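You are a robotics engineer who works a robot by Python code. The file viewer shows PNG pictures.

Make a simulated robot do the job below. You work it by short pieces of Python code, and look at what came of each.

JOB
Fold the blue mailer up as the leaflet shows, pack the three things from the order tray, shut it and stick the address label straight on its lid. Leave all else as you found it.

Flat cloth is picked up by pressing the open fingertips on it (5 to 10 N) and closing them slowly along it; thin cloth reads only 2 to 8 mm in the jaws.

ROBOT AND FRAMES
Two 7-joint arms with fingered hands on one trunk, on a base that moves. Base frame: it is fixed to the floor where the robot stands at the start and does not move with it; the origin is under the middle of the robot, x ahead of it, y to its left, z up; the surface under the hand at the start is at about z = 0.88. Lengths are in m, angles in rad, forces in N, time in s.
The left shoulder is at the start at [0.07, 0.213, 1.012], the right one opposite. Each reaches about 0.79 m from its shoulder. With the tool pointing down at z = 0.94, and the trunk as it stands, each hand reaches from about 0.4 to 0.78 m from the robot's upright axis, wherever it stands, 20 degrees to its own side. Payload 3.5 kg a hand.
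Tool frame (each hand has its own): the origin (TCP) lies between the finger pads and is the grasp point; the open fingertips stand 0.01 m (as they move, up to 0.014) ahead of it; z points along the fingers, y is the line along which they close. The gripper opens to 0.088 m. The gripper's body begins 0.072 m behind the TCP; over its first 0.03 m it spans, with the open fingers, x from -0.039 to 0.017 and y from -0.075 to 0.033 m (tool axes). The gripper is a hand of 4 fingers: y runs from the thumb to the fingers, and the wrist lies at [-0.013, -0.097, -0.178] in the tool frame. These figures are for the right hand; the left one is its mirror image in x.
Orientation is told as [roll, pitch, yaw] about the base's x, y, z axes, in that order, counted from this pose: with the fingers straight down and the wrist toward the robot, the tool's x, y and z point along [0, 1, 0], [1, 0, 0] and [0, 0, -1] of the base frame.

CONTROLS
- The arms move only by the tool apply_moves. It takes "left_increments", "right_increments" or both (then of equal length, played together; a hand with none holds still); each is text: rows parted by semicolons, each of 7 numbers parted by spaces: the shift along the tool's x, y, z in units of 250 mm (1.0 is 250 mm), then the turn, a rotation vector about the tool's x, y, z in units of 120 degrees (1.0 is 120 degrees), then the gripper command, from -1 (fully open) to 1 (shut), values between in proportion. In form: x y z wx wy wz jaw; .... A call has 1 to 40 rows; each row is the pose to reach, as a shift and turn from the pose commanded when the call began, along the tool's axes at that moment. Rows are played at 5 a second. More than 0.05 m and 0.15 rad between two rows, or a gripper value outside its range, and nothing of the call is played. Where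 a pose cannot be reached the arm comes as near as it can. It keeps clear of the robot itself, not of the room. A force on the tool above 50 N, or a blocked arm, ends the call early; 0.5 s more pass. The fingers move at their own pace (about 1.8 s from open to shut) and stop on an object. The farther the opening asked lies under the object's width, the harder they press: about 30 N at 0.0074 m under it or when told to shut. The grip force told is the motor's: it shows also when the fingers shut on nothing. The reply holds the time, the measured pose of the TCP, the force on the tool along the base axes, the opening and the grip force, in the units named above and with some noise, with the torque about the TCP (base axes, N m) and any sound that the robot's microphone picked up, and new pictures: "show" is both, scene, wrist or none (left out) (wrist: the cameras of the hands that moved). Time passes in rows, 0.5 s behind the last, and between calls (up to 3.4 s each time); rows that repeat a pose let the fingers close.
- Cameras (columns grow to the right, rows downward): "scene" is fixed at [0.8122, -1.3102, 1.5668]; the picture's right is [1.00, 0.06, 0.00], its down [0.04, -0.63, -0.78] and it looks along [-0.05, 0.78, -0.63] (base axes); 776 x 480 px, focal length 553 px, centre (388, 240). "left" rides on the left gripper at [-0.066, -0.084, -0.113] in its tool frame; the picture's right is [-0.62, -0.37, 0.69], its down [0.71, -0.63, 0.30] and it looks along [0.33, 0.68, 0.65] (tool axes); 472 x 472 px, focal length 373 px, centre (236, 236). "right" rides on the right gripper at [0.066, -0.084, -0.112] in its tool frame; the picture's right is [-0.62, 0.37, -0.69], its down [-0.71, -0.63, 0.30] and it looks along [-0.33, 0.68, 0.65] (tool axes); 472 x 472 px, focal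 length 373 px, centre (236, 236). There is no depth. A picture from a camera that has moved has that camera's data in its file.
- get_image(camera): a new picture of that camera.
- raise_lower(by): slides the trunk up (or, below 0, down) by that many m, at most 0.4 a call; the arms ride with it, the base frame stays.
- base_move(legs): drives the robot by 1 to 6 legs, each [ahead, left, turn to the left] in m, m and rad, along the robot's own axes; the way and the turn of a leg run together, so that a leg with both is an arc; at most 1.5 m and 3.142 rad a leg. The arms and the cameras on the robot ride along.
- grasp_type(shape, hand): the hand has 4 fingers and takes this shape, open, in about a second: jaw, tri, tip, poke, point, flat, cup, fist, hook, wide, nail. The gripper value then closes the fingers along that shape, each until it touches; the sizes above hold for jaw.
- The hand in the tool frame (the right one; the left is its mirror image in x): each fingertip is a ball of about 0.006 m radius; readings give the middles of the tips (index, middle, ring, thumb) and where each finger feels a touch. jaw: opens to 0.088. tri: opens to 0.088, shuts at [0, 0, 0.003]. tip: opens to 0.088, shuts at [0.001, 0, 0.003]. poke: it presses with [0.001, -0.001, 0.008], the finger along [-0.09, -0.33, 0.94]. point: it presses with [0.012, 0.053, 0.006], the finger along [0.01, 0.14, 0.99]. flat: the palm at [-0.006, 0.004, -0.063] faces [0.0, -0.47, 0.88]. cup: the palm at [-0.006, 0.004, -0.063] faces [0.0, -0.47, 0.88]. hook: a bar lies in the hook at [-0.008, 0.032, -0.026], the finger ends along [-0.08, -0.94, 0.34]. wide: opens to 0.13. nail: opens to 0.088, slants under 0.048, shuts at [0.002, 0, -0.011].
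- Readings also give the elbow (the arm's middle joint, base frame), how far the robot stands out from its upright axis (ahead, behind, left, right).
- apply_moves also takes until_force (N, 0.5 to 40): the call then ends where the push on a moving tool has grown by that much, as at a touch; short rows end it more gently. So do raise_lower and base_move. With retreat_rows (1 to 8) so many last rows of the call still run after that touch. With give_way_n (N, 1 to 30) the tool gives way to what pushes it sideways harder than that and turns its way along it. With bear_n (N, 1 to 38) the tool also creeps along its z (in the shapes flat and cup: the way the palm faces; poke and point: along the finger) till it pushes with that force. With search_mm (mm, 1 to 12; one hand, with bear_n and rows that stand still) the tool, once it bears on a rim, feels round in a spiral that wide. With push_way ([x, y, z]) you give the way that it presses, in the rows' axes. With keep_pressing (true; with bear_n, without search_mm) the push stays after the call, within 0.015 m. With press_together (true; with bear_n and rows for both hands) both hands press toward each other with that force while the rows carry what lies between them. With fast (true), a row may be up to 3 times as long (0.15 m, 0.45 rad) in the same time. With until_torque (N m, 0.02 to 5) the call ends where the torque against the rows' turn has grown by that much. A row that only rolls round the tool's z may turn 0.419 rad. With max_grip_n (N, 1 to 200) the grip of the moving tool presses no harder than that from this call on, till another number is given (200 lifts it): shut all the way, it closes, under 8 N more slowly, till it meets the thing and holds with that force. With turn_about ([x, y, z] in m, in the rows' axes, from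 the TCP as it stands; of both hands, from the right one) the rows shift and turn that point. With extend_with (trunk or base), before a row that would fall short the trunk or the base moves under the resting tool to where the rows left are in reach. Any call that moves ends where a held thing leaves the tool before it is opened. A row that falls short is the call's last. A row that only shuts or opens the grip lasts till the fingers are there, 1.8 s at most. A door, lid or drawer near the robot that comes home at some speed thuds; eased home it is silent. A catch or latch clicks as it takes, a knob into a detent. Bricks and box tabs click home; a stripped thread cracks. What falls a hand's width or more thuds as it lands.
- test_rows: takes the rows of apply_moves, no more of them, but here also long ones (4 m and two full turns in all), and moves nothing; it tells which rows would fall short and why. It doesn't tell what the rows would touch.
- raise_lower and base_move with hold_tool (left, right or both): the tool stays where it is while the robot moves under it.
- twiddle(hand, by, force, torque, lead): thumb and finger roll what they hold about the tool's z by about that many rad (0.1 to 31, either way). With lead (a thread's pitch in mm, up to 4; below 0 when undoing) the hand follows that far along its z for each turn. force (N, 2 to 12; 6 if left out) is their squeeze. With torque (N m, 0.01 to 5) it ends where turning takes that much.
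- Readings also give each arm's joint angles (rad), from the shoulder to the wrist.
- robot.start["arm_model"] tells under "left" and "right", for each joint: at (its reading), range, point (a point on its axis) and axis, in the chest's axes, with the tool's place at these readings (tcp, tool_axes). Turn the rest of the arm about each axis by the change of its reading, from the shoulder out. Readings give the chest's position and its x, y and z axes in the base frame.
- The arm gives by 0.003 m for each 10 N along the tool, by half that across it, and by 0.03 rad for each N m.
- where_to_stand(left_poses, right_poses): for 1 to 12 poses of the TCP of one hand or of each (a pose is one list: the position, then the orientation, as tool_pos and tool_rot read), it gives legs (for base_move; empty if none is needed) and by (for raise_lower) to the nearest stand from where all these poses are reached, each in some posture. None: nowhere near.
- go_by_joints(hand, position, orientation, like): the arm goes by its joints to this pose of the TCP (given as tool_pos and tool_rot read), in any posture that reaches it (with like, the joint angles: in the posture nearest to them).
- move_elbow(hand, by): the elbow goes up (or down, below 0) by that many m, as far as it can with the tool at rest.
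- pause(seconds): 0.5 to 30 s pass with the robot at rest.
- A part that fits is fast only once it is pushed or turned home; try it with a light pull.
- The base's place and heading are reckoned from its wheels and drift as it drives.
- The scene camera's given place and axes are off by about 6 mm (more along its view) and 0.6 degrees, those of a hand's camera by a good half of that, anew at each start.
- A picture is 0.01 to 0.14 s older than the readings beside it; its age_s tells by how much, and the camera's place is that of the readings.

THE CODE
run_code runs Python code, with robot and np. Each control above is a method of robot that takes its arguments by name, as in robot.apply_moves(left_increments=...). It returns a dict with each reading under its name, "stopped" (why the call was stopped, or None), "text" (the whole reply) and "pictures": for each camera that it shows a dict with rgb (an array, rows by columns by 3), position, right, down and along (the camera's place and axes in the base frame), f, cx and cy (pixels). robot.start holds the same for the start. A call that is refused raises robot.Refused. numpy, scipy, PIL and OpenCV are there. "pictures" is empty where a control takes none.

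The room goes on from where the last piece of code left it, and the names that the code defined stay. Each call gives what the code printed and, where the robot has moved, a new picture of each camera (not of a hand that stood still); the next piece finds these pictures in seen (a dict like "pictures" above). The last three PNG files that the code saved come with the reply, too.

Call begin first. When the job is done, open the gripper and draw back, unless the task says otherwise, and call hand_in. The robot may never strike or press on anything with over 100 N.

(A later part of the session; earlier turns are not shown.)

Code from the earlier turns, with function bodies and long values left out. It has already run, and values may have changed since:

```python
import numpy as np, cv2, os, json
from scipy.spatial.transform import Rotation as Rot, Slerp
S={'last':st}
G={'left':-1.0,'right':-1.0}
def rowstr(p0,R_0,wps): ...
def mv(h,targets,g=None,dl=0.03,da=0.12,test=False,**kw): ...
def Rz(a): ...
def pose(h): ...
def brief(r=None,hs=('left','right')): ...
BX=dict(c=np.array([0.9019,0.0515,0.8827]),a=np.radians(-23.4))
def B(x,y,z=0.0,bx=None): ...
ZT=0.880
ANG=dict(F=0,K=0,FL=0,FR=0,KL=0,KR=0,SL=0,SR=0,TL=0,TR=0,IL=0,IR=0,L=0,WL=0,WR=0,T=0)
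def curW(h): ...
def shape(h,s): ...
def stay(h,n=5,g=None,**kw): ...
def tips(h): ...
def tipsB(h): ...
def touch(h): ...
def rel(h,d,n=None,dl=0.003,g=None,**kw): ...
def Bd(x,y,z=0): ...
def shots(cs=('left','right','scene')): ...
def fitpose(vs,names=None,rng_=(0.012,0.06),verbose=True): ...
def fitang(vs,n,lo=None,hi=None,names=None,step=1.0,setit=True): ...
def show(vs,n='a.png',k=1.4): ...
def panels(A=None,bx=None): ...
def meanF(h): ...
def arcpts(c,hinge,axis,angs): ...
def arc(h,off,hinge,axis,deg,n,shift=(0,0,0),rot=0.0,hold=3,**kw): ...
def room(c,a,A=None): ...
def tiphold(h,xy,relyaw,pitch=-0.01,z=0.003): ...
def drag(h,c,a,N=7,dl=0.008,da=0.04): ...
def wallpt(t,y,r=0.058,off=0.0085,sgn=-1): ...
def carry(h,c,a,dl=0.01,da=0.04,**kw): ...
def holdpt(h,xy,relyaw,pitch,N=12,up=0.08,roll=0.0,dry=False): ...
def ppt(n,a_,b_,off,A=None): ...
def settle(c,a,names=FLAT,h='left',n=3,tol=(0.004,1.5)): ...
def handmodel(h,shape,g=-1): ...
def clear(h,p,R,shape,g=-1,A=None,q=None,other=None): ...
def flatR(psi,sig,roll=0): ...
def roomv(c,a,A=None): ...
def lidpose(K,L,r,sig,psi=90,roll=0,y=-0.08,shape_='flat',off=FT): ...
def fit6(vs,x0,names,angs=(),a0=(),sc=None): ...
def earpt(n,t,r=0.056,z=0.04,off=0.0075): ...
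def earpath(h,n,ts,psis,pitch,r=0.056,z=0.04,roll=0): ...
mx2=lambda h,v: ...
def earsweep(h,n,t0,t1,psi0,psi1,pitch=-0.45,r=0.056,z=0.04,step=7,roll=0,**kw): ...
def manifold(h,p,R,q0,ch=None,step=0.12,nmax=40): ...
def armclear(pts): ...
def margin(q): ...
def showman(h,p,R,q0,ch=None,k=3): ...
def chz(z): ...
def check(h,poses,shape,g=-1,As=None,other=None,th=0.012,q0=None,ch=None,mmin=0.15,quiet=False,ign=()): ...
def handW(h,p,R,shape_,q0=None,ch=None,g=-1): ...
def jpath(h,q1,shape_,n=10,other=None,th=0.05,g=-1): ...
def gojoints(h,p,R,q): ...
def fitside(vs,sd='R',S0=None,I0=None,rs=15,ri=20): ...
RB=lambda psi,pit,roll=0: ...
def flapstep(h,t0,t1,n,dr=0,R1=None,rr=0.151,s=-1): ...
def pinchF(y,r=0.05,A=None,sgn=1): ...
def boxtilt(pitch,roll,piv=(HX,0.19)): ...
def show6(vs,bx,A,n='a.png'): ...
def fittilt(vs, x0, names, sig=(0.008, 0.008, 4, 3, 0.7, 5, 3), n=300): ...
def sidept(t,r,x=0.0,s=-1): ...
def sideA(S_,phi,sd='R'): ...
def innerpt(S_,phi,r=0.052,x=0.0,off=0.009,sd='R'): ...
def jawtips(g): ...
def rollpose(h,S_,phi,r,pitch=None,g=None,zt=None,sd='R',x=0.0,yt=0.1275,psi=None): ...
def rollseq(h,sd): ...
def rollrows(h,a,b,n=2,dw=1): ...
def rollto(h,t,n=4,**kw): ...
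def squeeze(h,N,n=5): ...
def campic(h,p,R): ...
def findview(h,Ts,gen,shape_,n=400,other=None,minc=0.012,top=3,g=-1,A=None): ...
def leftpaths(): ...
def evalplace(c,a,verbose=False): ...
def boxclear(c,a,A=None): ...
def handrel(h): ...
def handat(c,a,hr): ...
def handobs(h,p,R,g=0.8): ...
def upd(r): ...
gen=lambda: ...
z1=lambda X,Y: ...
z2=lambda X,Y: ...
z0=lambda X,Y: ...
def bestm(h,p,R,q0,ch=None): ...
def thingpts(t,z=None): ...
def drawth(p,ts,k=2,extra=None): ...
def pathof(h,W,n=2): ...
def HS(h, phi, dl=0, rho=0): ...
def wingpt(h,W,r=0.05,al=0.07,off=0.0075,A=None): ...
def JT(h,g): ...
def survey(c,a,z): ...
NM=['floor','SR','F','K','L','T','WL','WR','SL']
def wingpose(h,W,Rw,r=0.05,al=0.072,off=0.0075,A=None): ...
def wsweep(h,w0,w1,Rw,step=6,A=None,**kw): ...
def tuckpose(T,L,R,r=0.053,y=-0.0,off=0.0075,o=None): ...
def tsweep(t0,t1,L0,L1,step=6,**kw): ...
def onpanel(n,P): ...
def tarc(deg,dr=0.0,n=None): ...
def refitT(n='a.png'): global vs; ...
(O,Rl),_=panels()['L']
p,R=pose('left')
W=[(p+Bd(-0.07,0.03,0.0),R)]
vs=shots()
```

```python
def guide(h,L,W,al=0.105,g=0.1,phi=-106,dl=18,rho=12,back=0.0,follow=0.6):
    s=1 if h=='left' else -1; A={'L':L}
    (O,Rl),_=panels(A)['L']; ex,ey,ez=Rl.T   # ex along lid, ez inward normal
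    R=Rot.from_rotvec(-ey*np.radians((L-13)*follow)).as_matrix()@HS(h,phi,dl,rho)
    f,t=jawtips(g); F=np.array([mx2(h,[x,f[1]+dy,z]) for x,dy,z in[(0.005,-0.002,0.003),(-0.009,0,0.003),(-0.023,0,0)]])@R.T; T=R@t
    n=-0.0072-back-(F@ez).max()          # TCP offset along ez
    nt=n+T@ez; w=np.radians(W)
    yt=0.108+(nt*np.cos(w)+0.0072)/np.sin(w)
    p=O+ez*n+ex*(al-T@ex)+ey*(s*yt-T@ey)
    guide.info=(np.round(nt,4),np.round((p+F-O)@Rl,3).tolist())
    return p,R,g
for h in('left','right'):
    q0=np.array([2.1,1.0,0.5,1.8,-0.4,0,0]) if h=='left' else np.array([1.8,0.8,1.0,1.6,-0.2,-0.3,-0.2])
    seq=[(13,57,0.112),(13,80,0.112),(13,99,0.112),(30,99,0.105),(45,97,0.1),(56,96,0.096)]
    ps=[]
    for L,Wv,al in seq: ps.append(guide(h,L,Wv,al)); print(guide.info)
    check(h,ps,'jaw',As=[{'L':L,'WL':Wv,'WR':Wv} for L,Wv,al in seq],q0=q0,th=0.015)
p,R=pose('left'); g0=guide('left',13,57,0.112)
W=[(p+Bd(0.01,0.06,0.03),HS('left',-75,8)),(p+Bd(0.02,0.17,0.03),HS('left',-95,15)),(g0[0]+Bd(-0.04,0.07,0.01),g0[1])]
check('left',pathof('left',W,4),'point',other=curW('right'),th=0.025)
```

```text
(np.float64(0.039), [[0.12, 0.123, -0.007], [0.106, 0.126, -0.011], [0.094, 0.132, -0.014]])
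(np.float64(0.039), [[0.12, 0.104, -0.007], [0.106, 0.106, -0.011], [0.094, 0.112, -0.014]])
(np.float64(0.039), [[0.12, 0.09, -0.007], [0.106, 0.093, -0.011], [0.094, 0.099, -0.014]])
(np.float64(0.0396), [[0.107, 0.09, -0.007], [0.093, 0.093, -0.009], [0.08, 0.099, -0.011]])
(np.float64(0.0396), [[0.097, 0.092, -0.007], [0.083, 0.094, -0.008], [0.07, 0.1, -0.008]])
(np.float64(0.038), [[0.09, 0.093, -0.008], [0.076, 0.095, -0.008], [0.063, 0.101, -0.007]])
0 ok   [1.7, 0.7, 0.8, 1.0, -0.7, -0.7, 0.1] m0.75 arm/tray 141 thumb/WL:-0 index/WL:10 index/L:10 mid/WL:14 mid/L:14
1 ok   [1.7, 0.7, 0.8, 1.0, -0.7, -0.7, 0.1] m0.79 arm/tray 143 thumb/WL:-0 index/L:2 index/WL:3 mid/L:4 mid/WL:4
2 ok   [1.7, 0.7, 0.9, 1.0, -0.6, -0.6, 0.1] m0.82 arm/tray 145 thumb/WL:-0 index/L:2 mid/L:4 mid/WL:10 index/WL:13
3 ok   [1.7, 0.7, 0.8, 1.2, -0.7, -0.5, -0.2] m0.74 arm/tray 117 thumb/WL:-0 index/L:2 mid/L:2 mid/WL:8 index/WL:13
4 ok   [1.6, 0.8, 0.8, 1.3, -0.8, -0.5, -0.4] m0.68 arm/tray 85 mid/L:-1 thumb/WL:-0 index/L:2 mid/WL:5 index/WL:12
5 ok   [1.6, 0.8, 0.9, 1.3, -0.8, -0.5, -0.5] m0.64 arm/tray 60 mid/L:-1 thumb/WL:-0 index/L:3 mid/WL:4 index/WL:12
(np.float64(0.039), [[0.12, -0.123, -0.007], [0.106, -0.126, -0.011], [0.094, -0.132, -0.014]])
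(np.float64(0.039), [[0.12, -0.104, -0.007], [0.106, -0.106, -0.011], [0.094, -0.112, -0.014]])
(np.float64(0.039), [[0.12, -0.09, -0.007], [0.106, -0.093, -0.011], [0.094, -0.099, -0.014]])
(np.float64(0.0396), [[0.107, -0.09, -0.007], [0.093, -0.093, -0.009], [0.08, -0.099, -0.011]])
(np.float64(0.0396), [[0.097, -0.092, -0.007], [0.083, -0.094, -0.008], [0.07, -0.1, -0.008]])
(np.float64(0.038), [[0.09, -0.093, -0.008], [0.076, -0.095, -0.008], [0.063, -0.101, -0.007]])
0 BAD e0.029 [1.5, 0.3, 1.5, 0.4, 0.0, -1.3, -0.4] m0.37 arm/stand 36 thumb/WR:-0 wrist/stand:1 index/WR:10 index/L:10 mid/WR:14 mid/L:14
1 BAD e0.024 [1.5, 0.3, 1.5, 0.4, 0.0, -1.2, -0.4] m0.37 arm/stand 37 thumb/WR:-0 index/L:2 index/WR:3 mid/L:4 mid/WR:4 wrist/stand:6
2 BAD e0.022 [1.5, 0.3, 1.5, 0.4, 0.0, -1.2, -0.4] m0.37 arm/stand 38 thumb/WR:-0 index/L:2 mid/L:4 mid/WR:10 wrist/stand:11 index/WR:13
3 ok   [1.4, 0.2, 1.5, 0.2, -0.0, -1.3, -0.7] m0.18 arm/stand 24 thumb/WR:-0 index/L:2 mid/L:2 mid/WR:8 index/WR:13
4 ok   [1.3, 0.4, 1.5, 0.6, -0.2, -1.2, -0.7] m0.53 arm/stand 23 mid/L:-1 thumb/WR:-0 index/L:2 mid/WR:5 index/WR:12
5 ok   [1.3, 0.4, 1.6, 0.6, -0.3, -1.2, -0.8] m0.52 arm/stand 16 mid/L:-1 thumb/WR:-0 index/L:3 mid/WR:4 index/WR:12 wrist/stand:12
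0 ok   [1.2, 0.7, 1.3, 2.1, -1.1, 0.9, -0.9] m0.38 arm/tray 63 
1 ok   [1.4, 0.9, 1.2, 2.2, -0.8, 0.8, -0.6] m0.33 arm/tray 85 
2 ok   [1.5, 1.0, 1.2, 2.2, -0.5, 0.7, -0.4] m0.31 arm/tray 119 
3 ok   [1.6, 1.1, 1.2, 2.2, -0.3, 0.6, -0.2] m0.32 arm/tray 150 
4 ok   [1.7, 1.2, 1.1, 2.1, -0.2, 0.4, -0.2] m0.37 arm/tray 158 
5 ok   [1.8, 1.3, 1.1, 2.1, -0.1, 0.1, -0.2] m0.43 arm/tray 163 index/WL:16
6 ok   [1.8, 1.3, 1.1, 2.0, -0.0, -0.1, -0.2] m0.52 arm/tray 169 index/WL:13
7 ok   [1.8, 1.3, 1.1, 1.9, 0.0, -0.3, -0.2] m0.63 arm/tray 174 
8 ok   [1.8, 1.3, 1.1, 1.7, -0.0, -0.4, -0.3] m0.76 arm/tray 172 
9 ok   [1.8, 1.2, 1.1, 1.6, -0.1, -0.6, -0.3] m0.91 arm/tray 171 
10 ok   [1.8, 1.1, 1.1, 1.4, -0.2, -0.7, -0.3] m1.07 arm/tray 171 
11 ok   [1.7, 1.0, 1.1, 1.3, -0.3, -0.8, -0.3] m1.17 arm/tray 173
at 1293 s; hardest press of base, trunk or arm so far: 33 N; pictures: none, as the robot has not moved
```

```python
p,R=pose('left')
W=[(p+Bd(0.005,0.06,0.03),HS('left',-75,8)),(p+Bd(0.008,0.19,0.03),HS('left',-95,15)),(p+Bd(0.01,0.26,0.03),HS('left',-100,18))]
if check('left',pathof('left',W,4),'point',other=curW('right'),th=0.025,quiet=True):
    mv('left',W[:1],dl=0.015,da=0.06); brief(hs=('left',)); print(S['last']['left_elbow'])
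    mv('left',W[1:],dl=0.02,da=0.08); brief(hs=('left',))
pp,Rq=pinchF(-0.03,0.052); p,R=pose('right')
W=[(B(-0.11,-0.04,0.25),Rq),(pp+[0,0,0.1],Rq),(pp+[0,0,0.04],Rq),(pp,Rq)]
ok=check('right',pathof('right',W,2),'jaw',g=0.3,other=curW('left'),th=0.02); q1=check.q
hr=(Rz(-BX['a'])@(pp-BX['c']),Rz(-BX['a'])@Rq); c0=BX['c'][:2].copy(); a0=np.degrees(BX['a']); c1=np.array([0.705,0.068]); a1=1
ok2=check('right',[handat(c0+(c1-c0)*s,a0+(a1-a0)*s,hr) for s in(0.25,0.5,0.75,1)],'jaw',g=1,q0=q1,quiet=True); print(ok,ok2,check.mm)
old=dict(BX); BX['c']=np.r_[c1,ZT]; BX['a']=np.radians(3)
for h in('left','right'):
    q0=np.array([2.1,1.0,0.5,1.8,-0.4,0,0]) if h=='left' else np.array([1.8,0.8,1.0,1.6,-0.2,-0.3,-0.2])
    check(h,[guide(h,L,Wv,al) for L,Wv,al in seq[::2]+seq[-1:]],'jaw',As=[{'L':L,'WL':Wv,'WR':Wv} for L,Wv,al in seq[::2]+seq[-1:]],q0=q0,th=0.005)
BX.update(old)
```

```text
t=1295.0 stop=None
 L p=[0.6875, 0.1199, 1.0739] rpy=[-1.432, -0.002, 0.435] F=[0.7, -0.7, 0.0] gap=0.0805 gf=0.1 q=[1.7, 1.08, 1.1, 2.22, -0.3, 0.62, -0.21]
[0.5393, 0.2912, 1.1601]
t=1297.7 stop=None
 L p=[0.6591, 0.3158, 1.0706] rpy=[-1.263, -0.002, -0.008] F=[-0.1, 0.6, -0.1] gap=0.0805 gf=0.2 q=[1.99, 1.47, 1.04, 1.71, 0.18, -0.66, -0.36]
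0 ok   [2.5, 0.2, 1.1, 1.6, 1.0, -0.3, -0.3] m0.46 arm/disp 266 
1 ok   [2.5, 0.2, 1.1, 1.7, 1.0, -0.2, -0.2] m0.44 arm/disp 266 
2 ok   [2.4, 0.2, 1.1, 1.7, 1.0, -0.1, -0.2] m0.48 arm/disp 262 
3 ok   [2.3, 0.2, 1.0, 1.7, 0.9, 0.0, -0.2] m0.53 arm/disp 249 
4 ok   [2.2, 0.2, 1.0, 1.7, 0.9, 0.1, -0.2] m0.55 arm/disp 223 
5 ok   [2.1, 0.1, 1.0, 1.7, 0.9, 0.2, -0.2] m0.55 arm/disp 198 
6 ok   [2.1, 0.1, 1.0, 1.7, 0.9, 0.2, -0.2] m0.55 arm/disp 182 mid/F:14 index/F:14 thumb/F:15
7 ok   [2.0, 0.1, 1.0, 1.7, 0.9, 0.3, -0.2] m0.54 arm/disp 167 mid/F:13 index/F:13 thumb/F:16
True True 0.3698249137015411
0 ok   [1.8, 0.8, 0.8, 1.1, -0.7, -0.8, 0.0] m0.74 arm/tray 142 thumb/WL:-0
1 ok   [1.8, 0.8, 0.8, 1.2, -0.7, -0.7, 0.0] m0.80 arm/tray 145 thumb/WL:-0 index/L:2 mid/L:4
2 ok   [1.7, 0.9, 0.7, 1.4, -0.8, -0.6, -0.4] m0.65 arm/tray 85 mid/L:-1 thumb/WL:-0 index/L:2 mid/WL:5
3 ok   [1.6, 0.9, 0.8, 1.4, -0.8, -0.6, -0.6] m0.63 arm/tray 61 mid/L:-1 thumb/WL:-0 index/L:3 mid/WL:4
0 ok   [1.6, 0.7, 1.1, 1.1, -0.4, -0.8, -0.2] m1.06 arm/stand 93 thumb/WR:-0
1 ok   [1.7, 0.6, 1.1, 1.2, -0.4, -0.7, -0.2] m1.03 arm/stand 98 thumb/WR:-0 index/L:2 mid/L:4
2 ok   [1.6, 0.7, 1.0, 1.4, -0.6, -0.6, -0.5] m0.84 arm/disp 28 mid/L:-1 thumb/WR:-0 index/L:2 mid/WR:5
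3 BAD  [1.5, 0.7, 1.0, 1.4, -0.7, -0.6, -0.7] m0.77 arm/disp 3 mid/L:-1 thumb/WR:-0 index/L:3 mid/WR:4
at 1298 s; hardest press of base, trunk or arm so far: 33 N; pictures: scene, left
```

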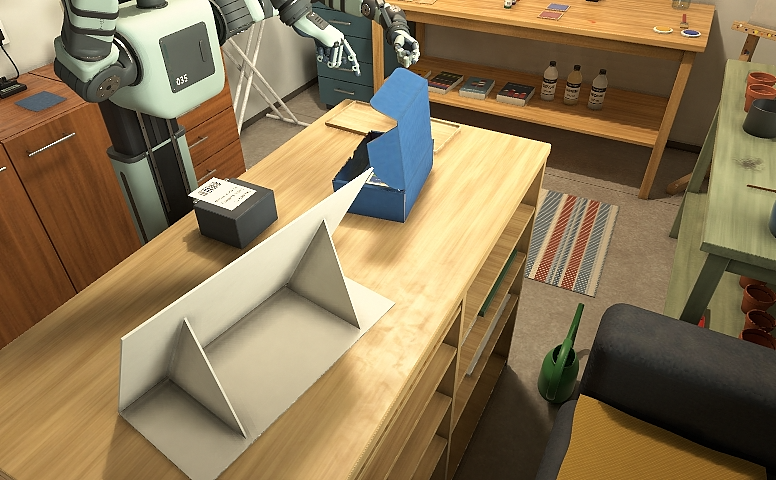

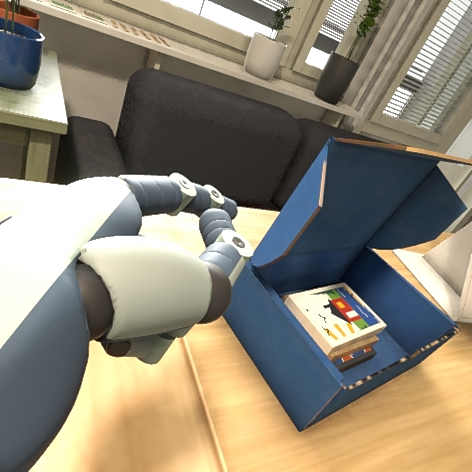

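```python
ANG['F']=87.5
mv('right',W[:1],dl=0.025); shape('right','jaw'); stay('right',3,0.3); mv('right',W[1:3],dl=0.02); stay('right',1)
mv('right',W[3:],dl=0.005,until_force=4); print(tipsB('right'),S['last']['stopped'])
stay('right',6,1.0,max_grip_n=22); print(tipsB('right'),meanF('right'),touch('right'))
carry('right',(0.712,0.07),1,dl=0.005,da=0.015); brief(hs=('right',))
vs=shots(); fitpose(vs,NM,rng_=(0.012,0.12)); show(vs)
```

```text
[[-0.0565 -0.0244  0.0537]
 [-0.057  -0.0373  0.0539]
 [-0.0554 -0.0521  0.0569]
 [-0.0993 -0.0293  0.0511]] None
[[-0.0765 -0.0239  0.0502]
 [-0.0752 -0.0389  0.0524]
 [-0.0757 -0.0533  0.0539]
 [-0.0845 -0.0297  0.051 ]] [ 0.  -0.1  0.1] right_touch: [[0.006, 0.0003, 0.0022], [-0.0087, -0.0002, 0.0021], [-0.0227, -0.0002, 0.0011], [0.0023, -0.0031, 0.0034]]
t=1311.8 stop=None
 R p=[0.6331, 0.0405, 0.9353] rpy=[-0.005, -0.04, 0.024] F=[0.3, -0.2, 0.5] gap=0.0003 gf=22.3 q=[2.21, -0.08, 0.95, 1.89, 0.98, 0.24, 0.32]
  > left_mean force: [0.27, 0.14, -0.27]
  > right_mean force: [0.63, -0.16, -0.11]
  > right_touch: [[0.0061, 0.0015, 0.0034], [-0.0103, 0.0002, 0.0014], [-0.0234, -0.0014, 0.0002], [-0.0004, -0.0018, 0.0017]]
box [0.7151 0.0616 0.88  ] a=-7.07 score 839
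at 1312 s; hardest press of base, trunk or arm so far: 33 N; pictures: scene, right, a.png
```

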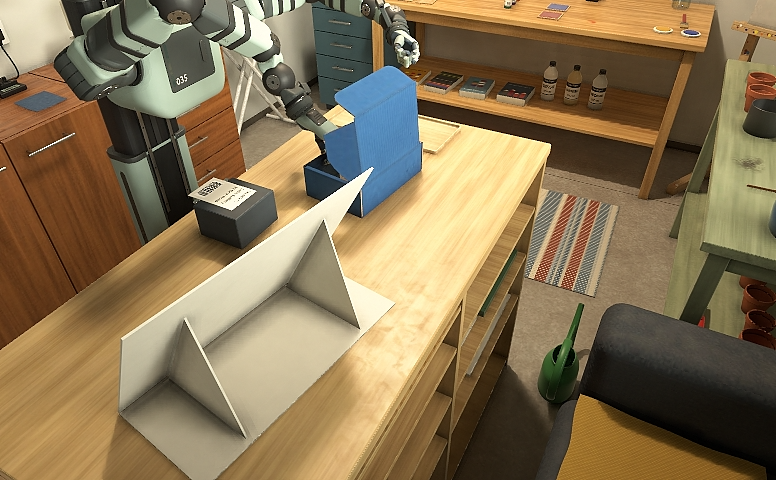

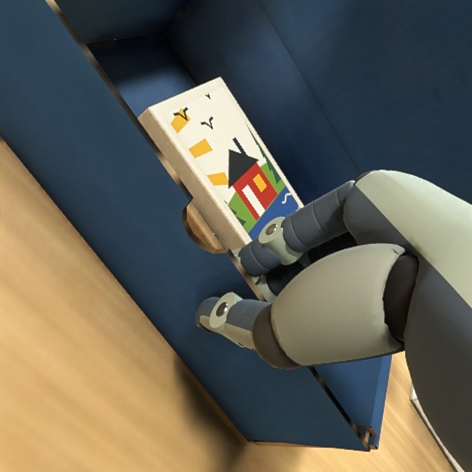

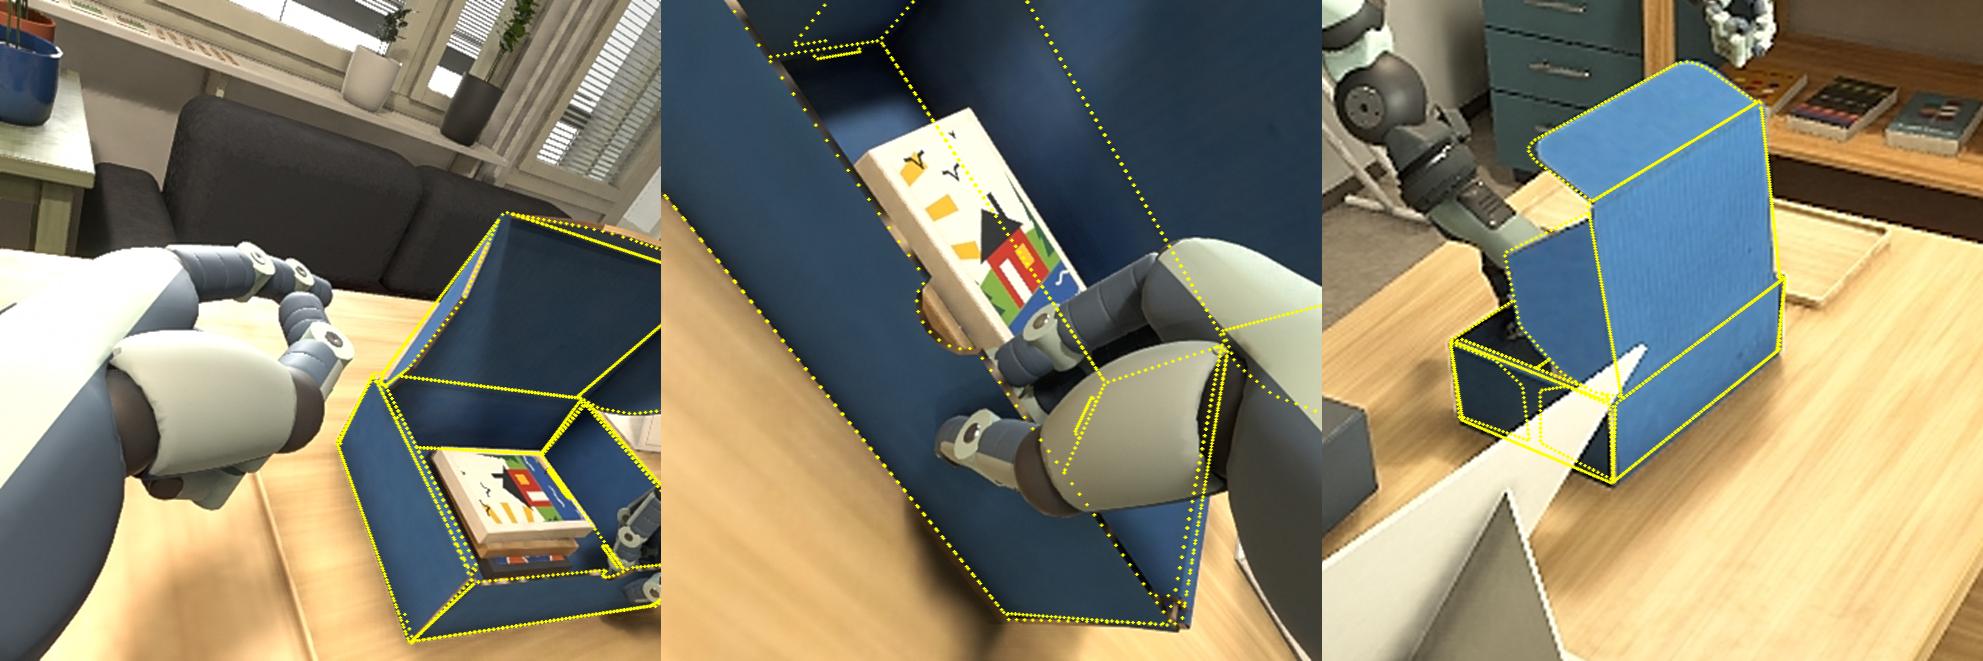

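```python
hr=handrel('right'); print(check('right',[handat((0.717,0.066),a,hr) for a in(0,6)],'jaw',g=1,quiet=True))
carry('right',(0.717,0.066),6,dl=0.004,da=0.02)
vs=shots(); fitpose(vs,NM,rng_=(0.012,0.2)); show(vs); brief(hs=('right',))
```

```text
True
box [0.7216 0.0558 0.88  ] a=-2.42 score 869
t=1314.9 stop=None
 R p=[0.6416, 0.0269, 0.9351] rpy=[-0.004, -0.043, 0.248] F=[0.7, -0.4, 0.5] gap=0.0003 gf=22.4 q=[2.2, 0.08, 0.9, 1.94, 0.79, 0.31, -0.01]
  > left_mean force: [0.03, -0.11, -0.25]
  > right_mean force: [-0.83, -0.36, 0.2]
  > right_touch: [[0.0053, 0.002, 0.0042], [-0.0079, -0.0006, 0.0026], [-0.021, -0.004, -0.0005], [-0.0003, -0.0012, 0.0015]]
at 1315 s; hardest press of base, trunk or arm so far: 33 N; pictures: scene, right, a.png
```

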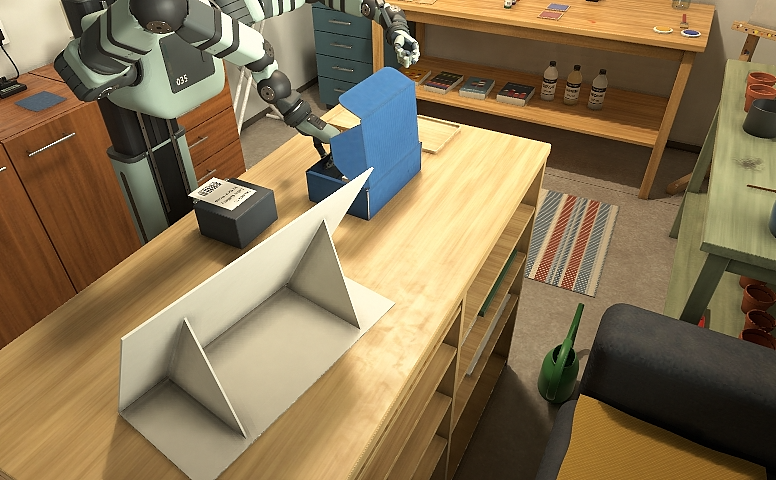

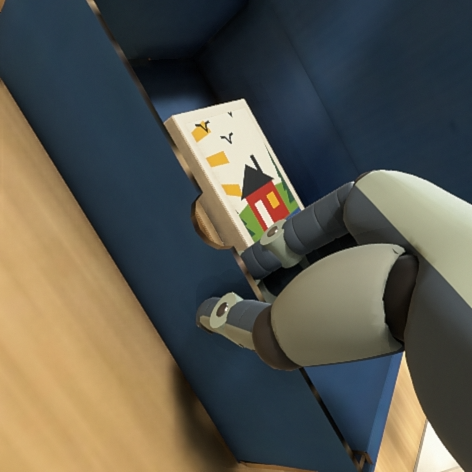

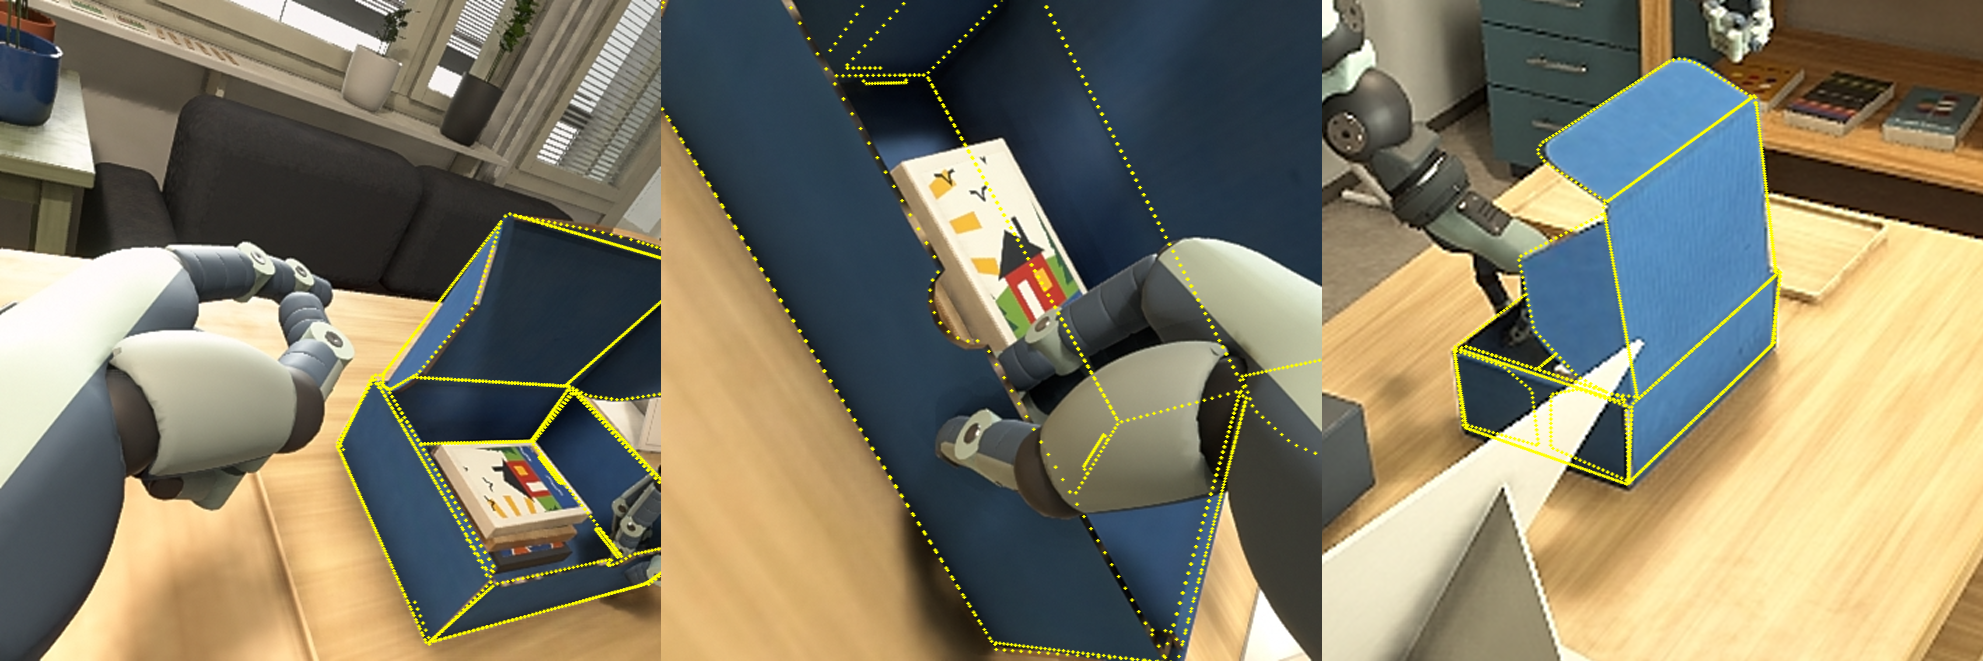

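```python
p,R=pose('right'); mv('right',[(p,RB(4,-0.04))],da=0.05); stay('right',4,0.3,max_grip_n=200); rel('right',[0,0,0.05],dl=0.01); rel('right',Bd(-0.03,-0.02,0.05),dl=0.015)
vs=shots(); fitpose(vs,NM,rng_=(0.008,0.06)); fitang(vs,'K',80,95,names=['K','L','T']); fitang(vs,'L',4,22,names=['L']); fitang(vs,'T',50,75); show(vs); print()
GP=dict(dl=27,rho=10,follow=0.35)
seq=[(13,57,0.116),(13,99,0.116),(30,99,0.11),(45,97,0.105),(56,96,0.101)]
for h in('left','right'):
    q0=np.array([2.1,1.0,0.5,1.8,-0.4,0,0]) if h=='left' else np.array([1.8,0.8,1.0,1.6,-0.2,-0.3,-0.2])
    ps=[]
    for L,Wv,al in seq:
        ps.append(guide(h,L,Wv,al,**GP))
        if h=='left': print(guide.info)
    check(h,ps,'jaw',As=[{'L':L,'WL':Wv,'WR':Wv} for L,Wv,al in seq],q0=q0,th=0.012)
```

```text
box [0.7208 0.0552 0.88  ] a=-2.13 score 976
K=86.0 (360/263); L=13.2 (125/85); T=59.5 (111/96); 
(np.float64(0.0388), [[0.121, 0.122, -0.007], [0.108, 0.126, -0.011], [0.096, 0.134, -0.014]])
(np.float64(0.0388), [[0.121, 0.089, -0.007], [0.108, 0.094, -0.011], [0.096, 0.102, -0.014]])
(np.float64(0.0388), [[0.106, 0.089, -0.007], [0.092, 0.094, -0.009], [0.081, 0.102, -0.009]])
(np.float64(0.0353), [[0.093, 0.091, -0.009], [0.08, 0.095, -0.008], [0.068, 0.103, -0.007]])
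(np.float64(0.0304), [[0.084, 0.092, -0.012], [0.07, 0.097, -0.01], [0.059, 0.105, -0.007]])
0 ok   [1.8, 0.7, 0.8, 0.9, -0.6, -0.9, 0.0] m0.82 arm/tray 174 thumb/WL:-0 index/L:8 index/WL:8
1 ok   [1.8, 0.6, 0.8, 1.0, -0.6, -0.8, 0.0] m0.85 arm/tray 178 thumb/WL:-0 index/L:2 mid/L:4 mid/WL:8
2 ok   [1.9, 0.7, 0.7, 1.2, -0.7, -0.7, -0.1] m0.80 arm/tray 156 thumb/WL:-0 mid/L:1 index/L:2 mid/WL:5
3 ok   [1.8, 0.7, 0.7, 1.3, -0.7, -0.6, -0.3] m0.77 arm/tray 130 mid/L:-2 thumb/WL:-0 mid/WL:2 index/L:4
4 ok   [1.8, 0.8, 0.7, 1.3, -0.7, -0.6, -0.4] m0.76 arm/tray 110 mid/L:-2 thumb/WL:-0 mid/WL:1 index/L:7
0 ok   [1.8, 0.7, 1.0, 1.3, -0.2, -0.7, -0.3] m1.14 arm/stand 125 thumb/WR:-0 index/L:8 index/WR:8
1 ok   [1.8, 0.7, 1.0, 1.3, -0.2, -0.6, -0.2] m1.09 arm/stand 128 thumb/WR:-0 index/L:2 mid/L:4 mid/WR:8
2 ok   [1.8, 0.8, 1.0, 1.5, -0.3, -0.5, -0.4] m1.04 arm/disp 108 thumb/WR:-0 mid/L:1 index/L:2 mid/WR:5
3 ok   [1.8, 0.8, 0.9, 1.5, -0.3, -0.4, -0.5] m0.97 arm/disp 78 mid/L:-2 thumb/WR:-0 mid/WR:2 index/L:4
4 ok   [1.7, 0.8, 0.9, 1.6, -0.4, -0.4, -0.6] m0.96 arm/disp 57 mid/L:-2 thumb/WR:-0 mid/WR:1 index/L:7
at 1322 s; hardest press of base, trunk or arm so far: 33 N; pictures: scene, right, a.png
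```

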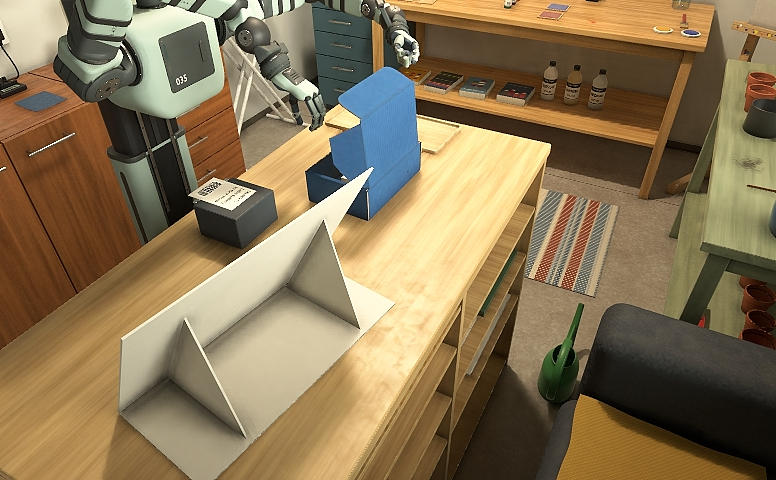

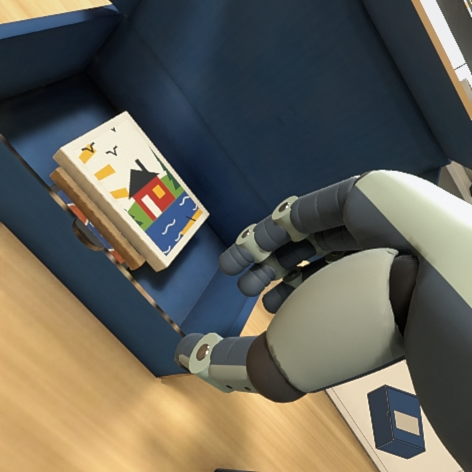

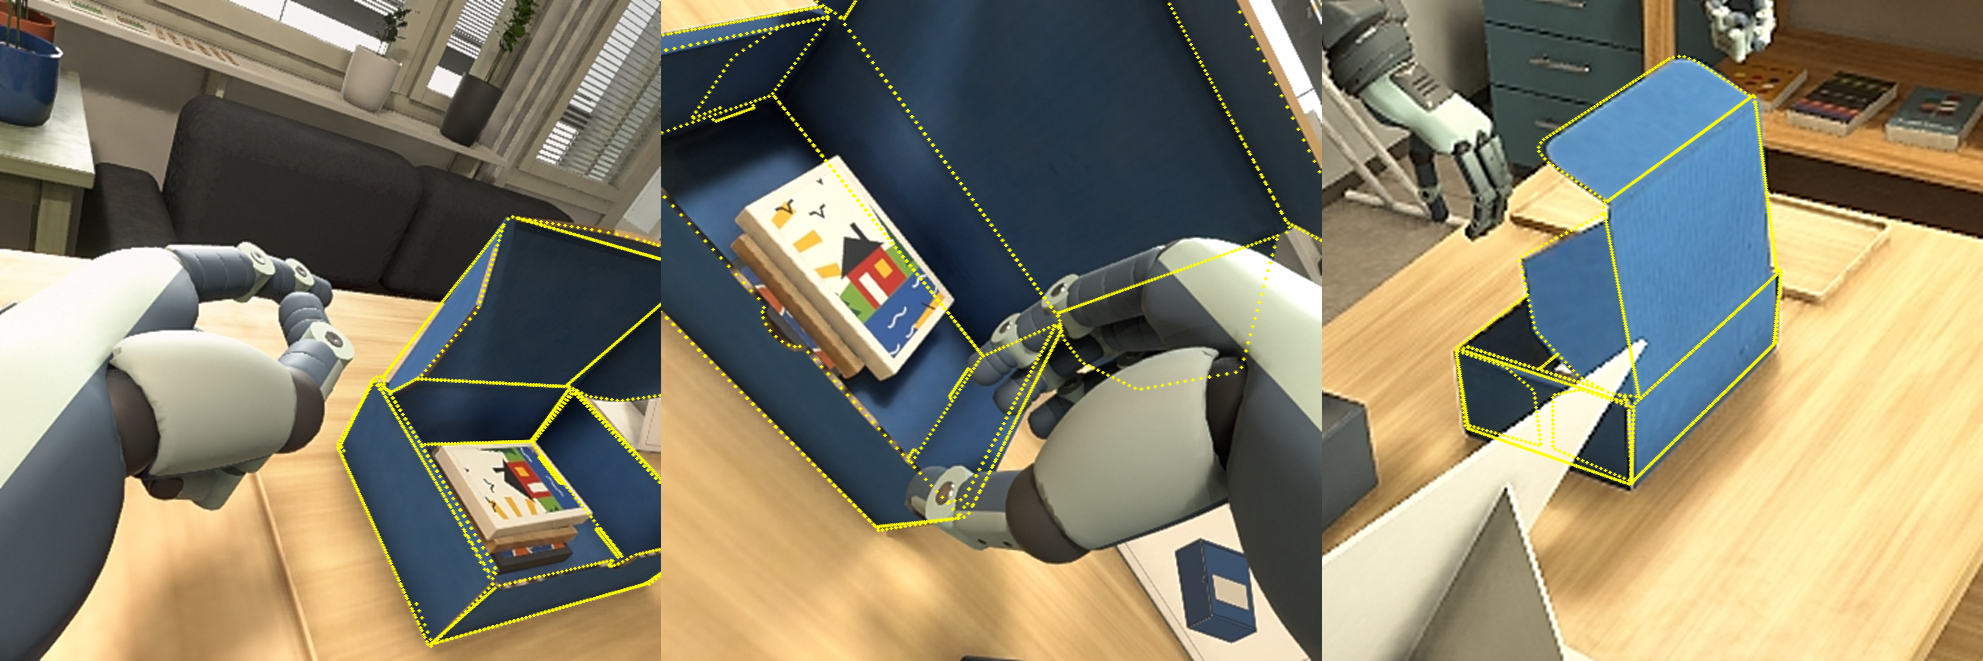

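```python
def rows2(wl,wr,**kw):
    a={}
    for h,w in(('left',wl),('right',wr)):
        p0,R_0=pose(h); w=[(np.array(t[0]),t[1],G[h] if len(t)<3 or t[2] is None else t[2]) for t in w]; a[h+'_increments']=rowstr(p0,R_0,w); G[h]=w[-1][2]
    return upd(robot.apply_moves(**a,**kw))
ANG['K']=85.5; ANG['T']=61
GP=dict(dl=27,rho=15,follow=0.45,g=0.02)
seq=[(13,57,0.112),(13,99,0.112),(30,99,0.106),(48,97,0.099)]
allok=True
for h in('left','right'):
    s=1 if h=='left' else -1
    ps=[]
    for L,Wv,al in seq:
        ps.append(guide(h,L,Wv,al,**GP))
        if h=='left': print(guide.info)
    g0=guide(h,13,57,0.112,back=0.003,**GP); p,R=pose(h)
    if h=='right': Wp=[(p+Bd(-0.02,-0.08,0.05),R),(g0[0]+Bd(-0.07,-0.09,0.03),g0[1]),(g0[0]+Bd(0,-0.06,0.01),g0[1])]
    else: Wp=[(g0[0]+Bd(-0.03,0.09,0.02),g0[1]),(g0[0]+Bd(0,0.06,0.01),g0[1])]
    ok=check(h,pathof(h,Wp,3),'jaw',g=0,quiet=(h=='left'),th=0.02)
    ok&=check(h,ps,'jaw',As=[{'L':L,'WL':Wv,'WR':Wv} for L,Wv,al in seq],q0=check.q,th=0.012)
    allok&=ok
    if ok:
        if h=='left': shape(h,'jaw')
        stay(h,3,GP['g'],max_grip_n=6); mv(h,Wp,dl=0.025); mv(h,[(g0[0]+Bd(0,s*0.012,0),g0[1])],dl=0.012); stay(h,2)
        print(h,[onpanel('L',t).tolist() for t in tips(h)],touch(h))
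vs=shots(); show(vs)
```

```text
(np.float64(0.0407), [[0.121, 0.12, -0.007], [0.109, 0.124, -0.012], [0.097, 0.132, -0.017]])
(np.float64(0.0407), [[0.121, 0.086, -0.007], [0.109, 0.09, -0.012], [0.097, 0.098, -0.017]])
(np.float64(0.0415), [[0.107, 0.086, -0.007], [0.094, 0.09, -0.01], [0.082, 0.097, -0.013]])
(np.float64(0.041), [[0.092, 0.087, -0.007], [0.078, 0.091, -0.008], [0.066, 0.099, -0.008]])
0 ok   [1.7, 0.7, 1.1, 0.9, -0.3, -1.0, -0.3] m0.90 arm/tray 178 thumb/WL:-0 index/WL:7 index/L:7
1 ok   [1.7, 0.7, 1.1, 1.0, -0.3, -0.9, -0.3] m0.98 arm/tray 180 thumb/WL:-0 index/L:2 mid/L:5
2 ok   [1.7, 0.8, 1.0, 1.2, -0.4, -0.8, -0.5] m1.09 arm/tray 152 thumb/WL:-0 index/L:2 mid/L:3 mid/WL:10
3 ok   [1.6, 0.8, 1.0, 1.3, -0.5, -0.7, -0.6] m0.98 arm/tray 113 mid/L:-1 thumb/WL:-0 index/L:2 mid/WL:6
left [[0.1235, 0.1291, -0.0147], [0.11, 0.1338, -0.0193], [0.0993, 0.1402, -0.0238], [0.1138, 0.1524, 0.0351]] None
0 ok   [2.5, 0.2, 1.1, 2.1, 1.1, 0.0, 0.2] m0.39 arm/disp 255 
1 ok   [2.5, 0.3, 1.1, 2.2, 1.1, -0.0, 0.2] m0.34 arm/disp 262 
2 ok   [2.6, 0.5, 1.1, 2.2, 1.1, -0.1, 0.1] m0.29 arm/disp 265 
3 ok   [2.4, 0.9, 1.2, 2.1, 0.9, -0.0, -0.3] m0.37 arm/disp 252 
4 ok   [2.1, 1.2, 1.2, 1.9, 0.6, -0.3, -0.6] m0.61 arm/disp 213 
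5 ok   [1.8, 1.1, 1.2, 1.5, 0.1, -0.8, -0.6] m0.98 arm/disp 175 
6 ok   [1.8, 1.0, 1.2, 1.4, 0.0, -0.8, -0.5] m1.08 arm/stand 158 
7 ok   [1.8, 0.9, 1.2, 1.3, -0.0, -0.8, -0.5] m1.19 arm/stand 136 
8 ok   [1.7, 0.8, 1.2, 1.2, -0.1, -0.9, -0.5] m1.14 arm/stand 113 
0 ok   [1.7, 0.8, 1.2, 1.3, -0.1, -0.7, -0.4] m1.17 arm/stand 116 thumb/WR:-0 index/L:7 index/WR:7
1 ok   [1.7, 0.7, 1.2, 1.3, -0.1, -0.6, -0.4] m1.11 arm/stand 119 thumb/WR:-0 index/L:2 mid/L:5
2 ok   [1.7, 0.8, 1.1, 1.5, -0.2, -0.5, -0.6] m1.05 arm/disp 98 thumb/WR:-0 index/L:2 mid/L:3 mid/WR:10
3 ok   [1.6, 0.8, 1.1, 1.5, -0.3, -0.4, -0.7] m0.98 arm/disp 58 mid/L:-1 thumb/WR:-0 index/L:2 mid/WR:6
right [[0.1205, -0.1289, -0.0122], [0.1082, -0.1332, -0.0167], [0.0966, -0.1412, -0.0206], [0.1111, -0.152, 0.0376]] None
at 1336 s; hardest press of base, trunk or arm so far: 33 N; pictures: scene, right, left, a.png
```

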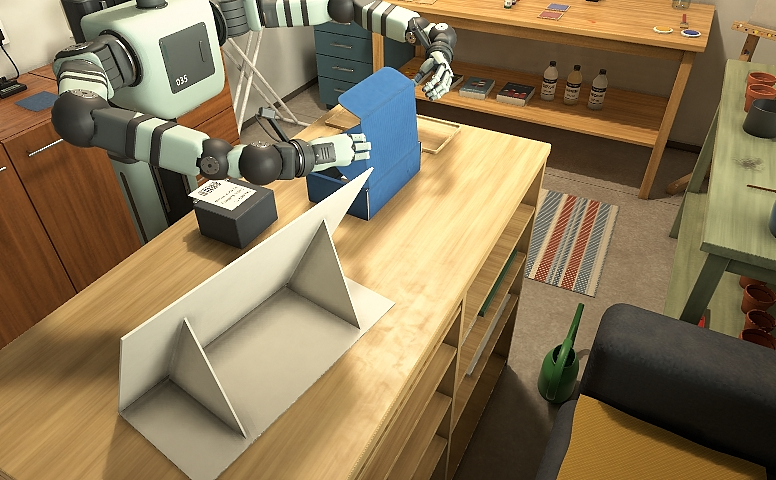

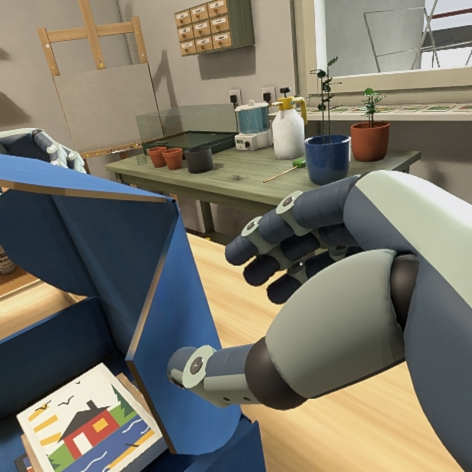

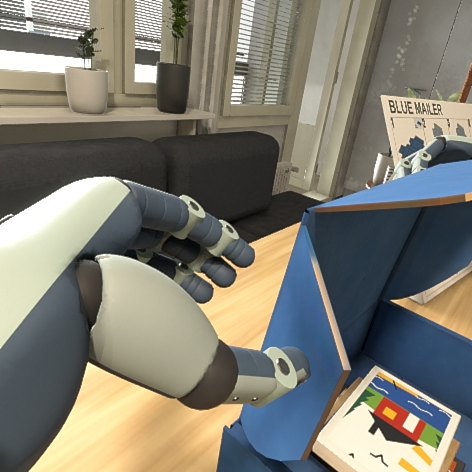

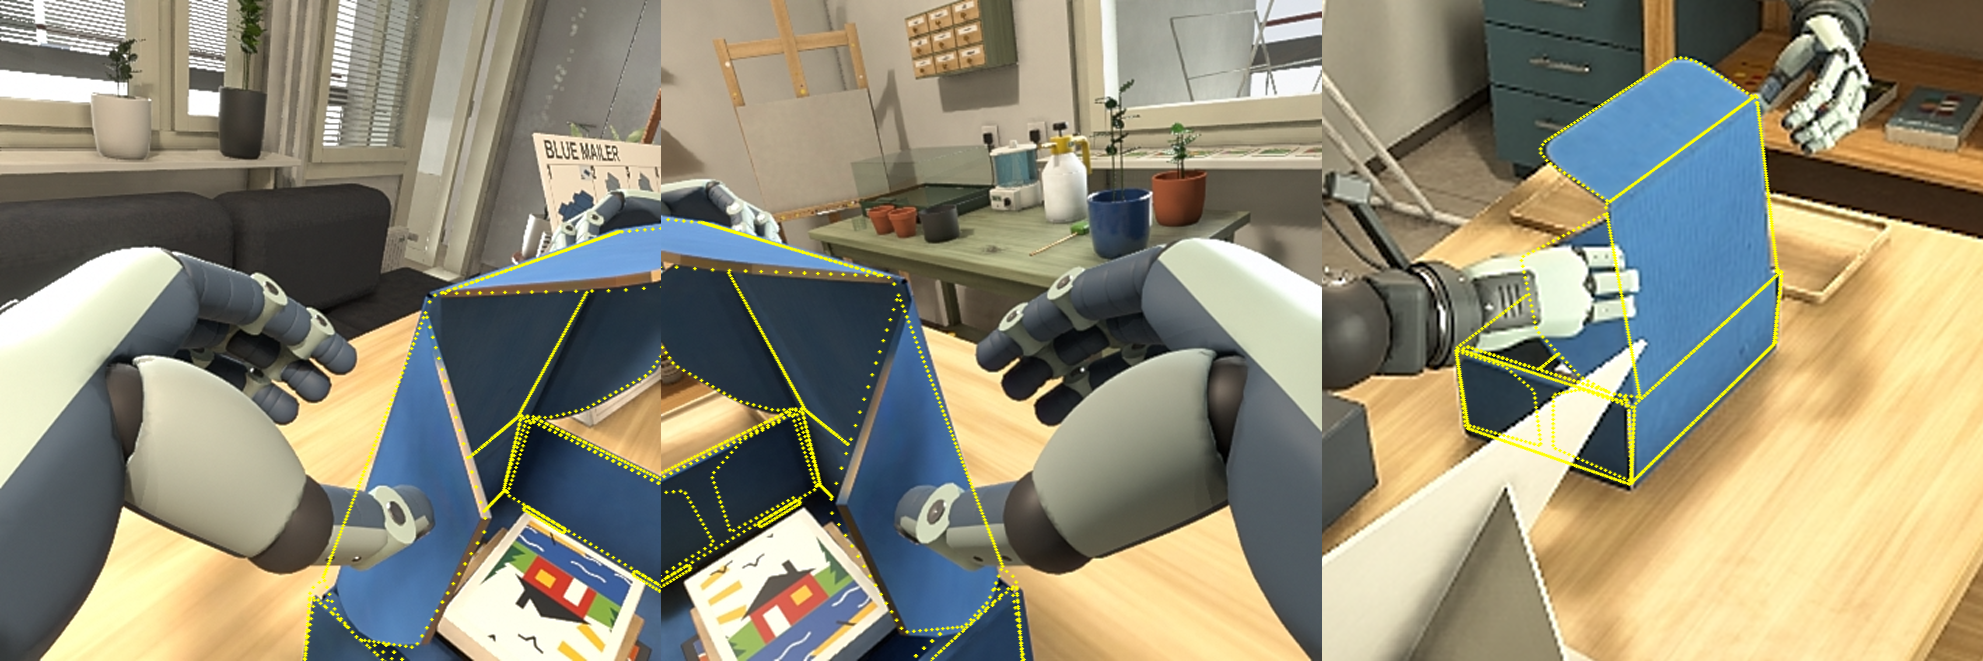

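```python
def rep2():
    r=S['last']; print('stop',r['stopped'])
    for h in('left','right'): print(' ',h[0],meanF(h),'gap %.4f gf %.1f'%(r[h+'_finger_gap'],r[h+'_gripper_force']),'idx',onpanel('L',tips(h)[0]),'th',onpanel('L',tips(h)[3]),touch(h))
def gmove(seq,hold=3,**kw):
    w={h:[guide(h,L,Wv,al,back=b,**GP) for L,Wv,al,b in seq] for h in('left','right')}
    r=rows2(w['left']+[w['left'][-1]]*hold,w['right']+[w['right'][-1]]*hold,**kw); ANG['L']=seq[-1][0]; ANG['WL']=ANG['WR']=seq[-1][1]; rep2()
gmove([(13,Wv,0.112,0.002) for Wv in np.linspace(52,100,11)])
vs=shots(); fitpose(vs,['floor','SR','F','K','SL'],rng_=(0.005,0.03)); fitang(vs,'L',4,26,names=['L','T']); fitang(vs,'WL',80,110); fitang(vs,'WR',80,110); show(vs)
```

```text
stop None
  l [-0.8  2.2 -0.5] gap 0.0432 gf 0.0 idx [ 0.1212  0.0851 -0.012 ] th [0.1108 0.1071 0.0372] left_touch: [-, -, -, [-0.0025, -0.0272, 0.0087]]
  r [ 0.6 -1.8  0.4] gap 0.0426 gf 0.1 idx [ 0.1217 -0.0849 -0.0109] th [ 0.1122 -0.1086  0.0393] right_touch: [[0.0071, 0.0235, 0.0052], -, -, [0.0016, -0.0256, 0.0068]]
box [0.7238 0.0495 0.88  ] a=-2.00 score 235
L=12.0 (210/93); WL=97.5 (56/46); WR=102.8 (43/34);
at 1339 s; hardest press of base, trunk or arm so far: 33 N; pictures: scene, right, left, a.png
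```

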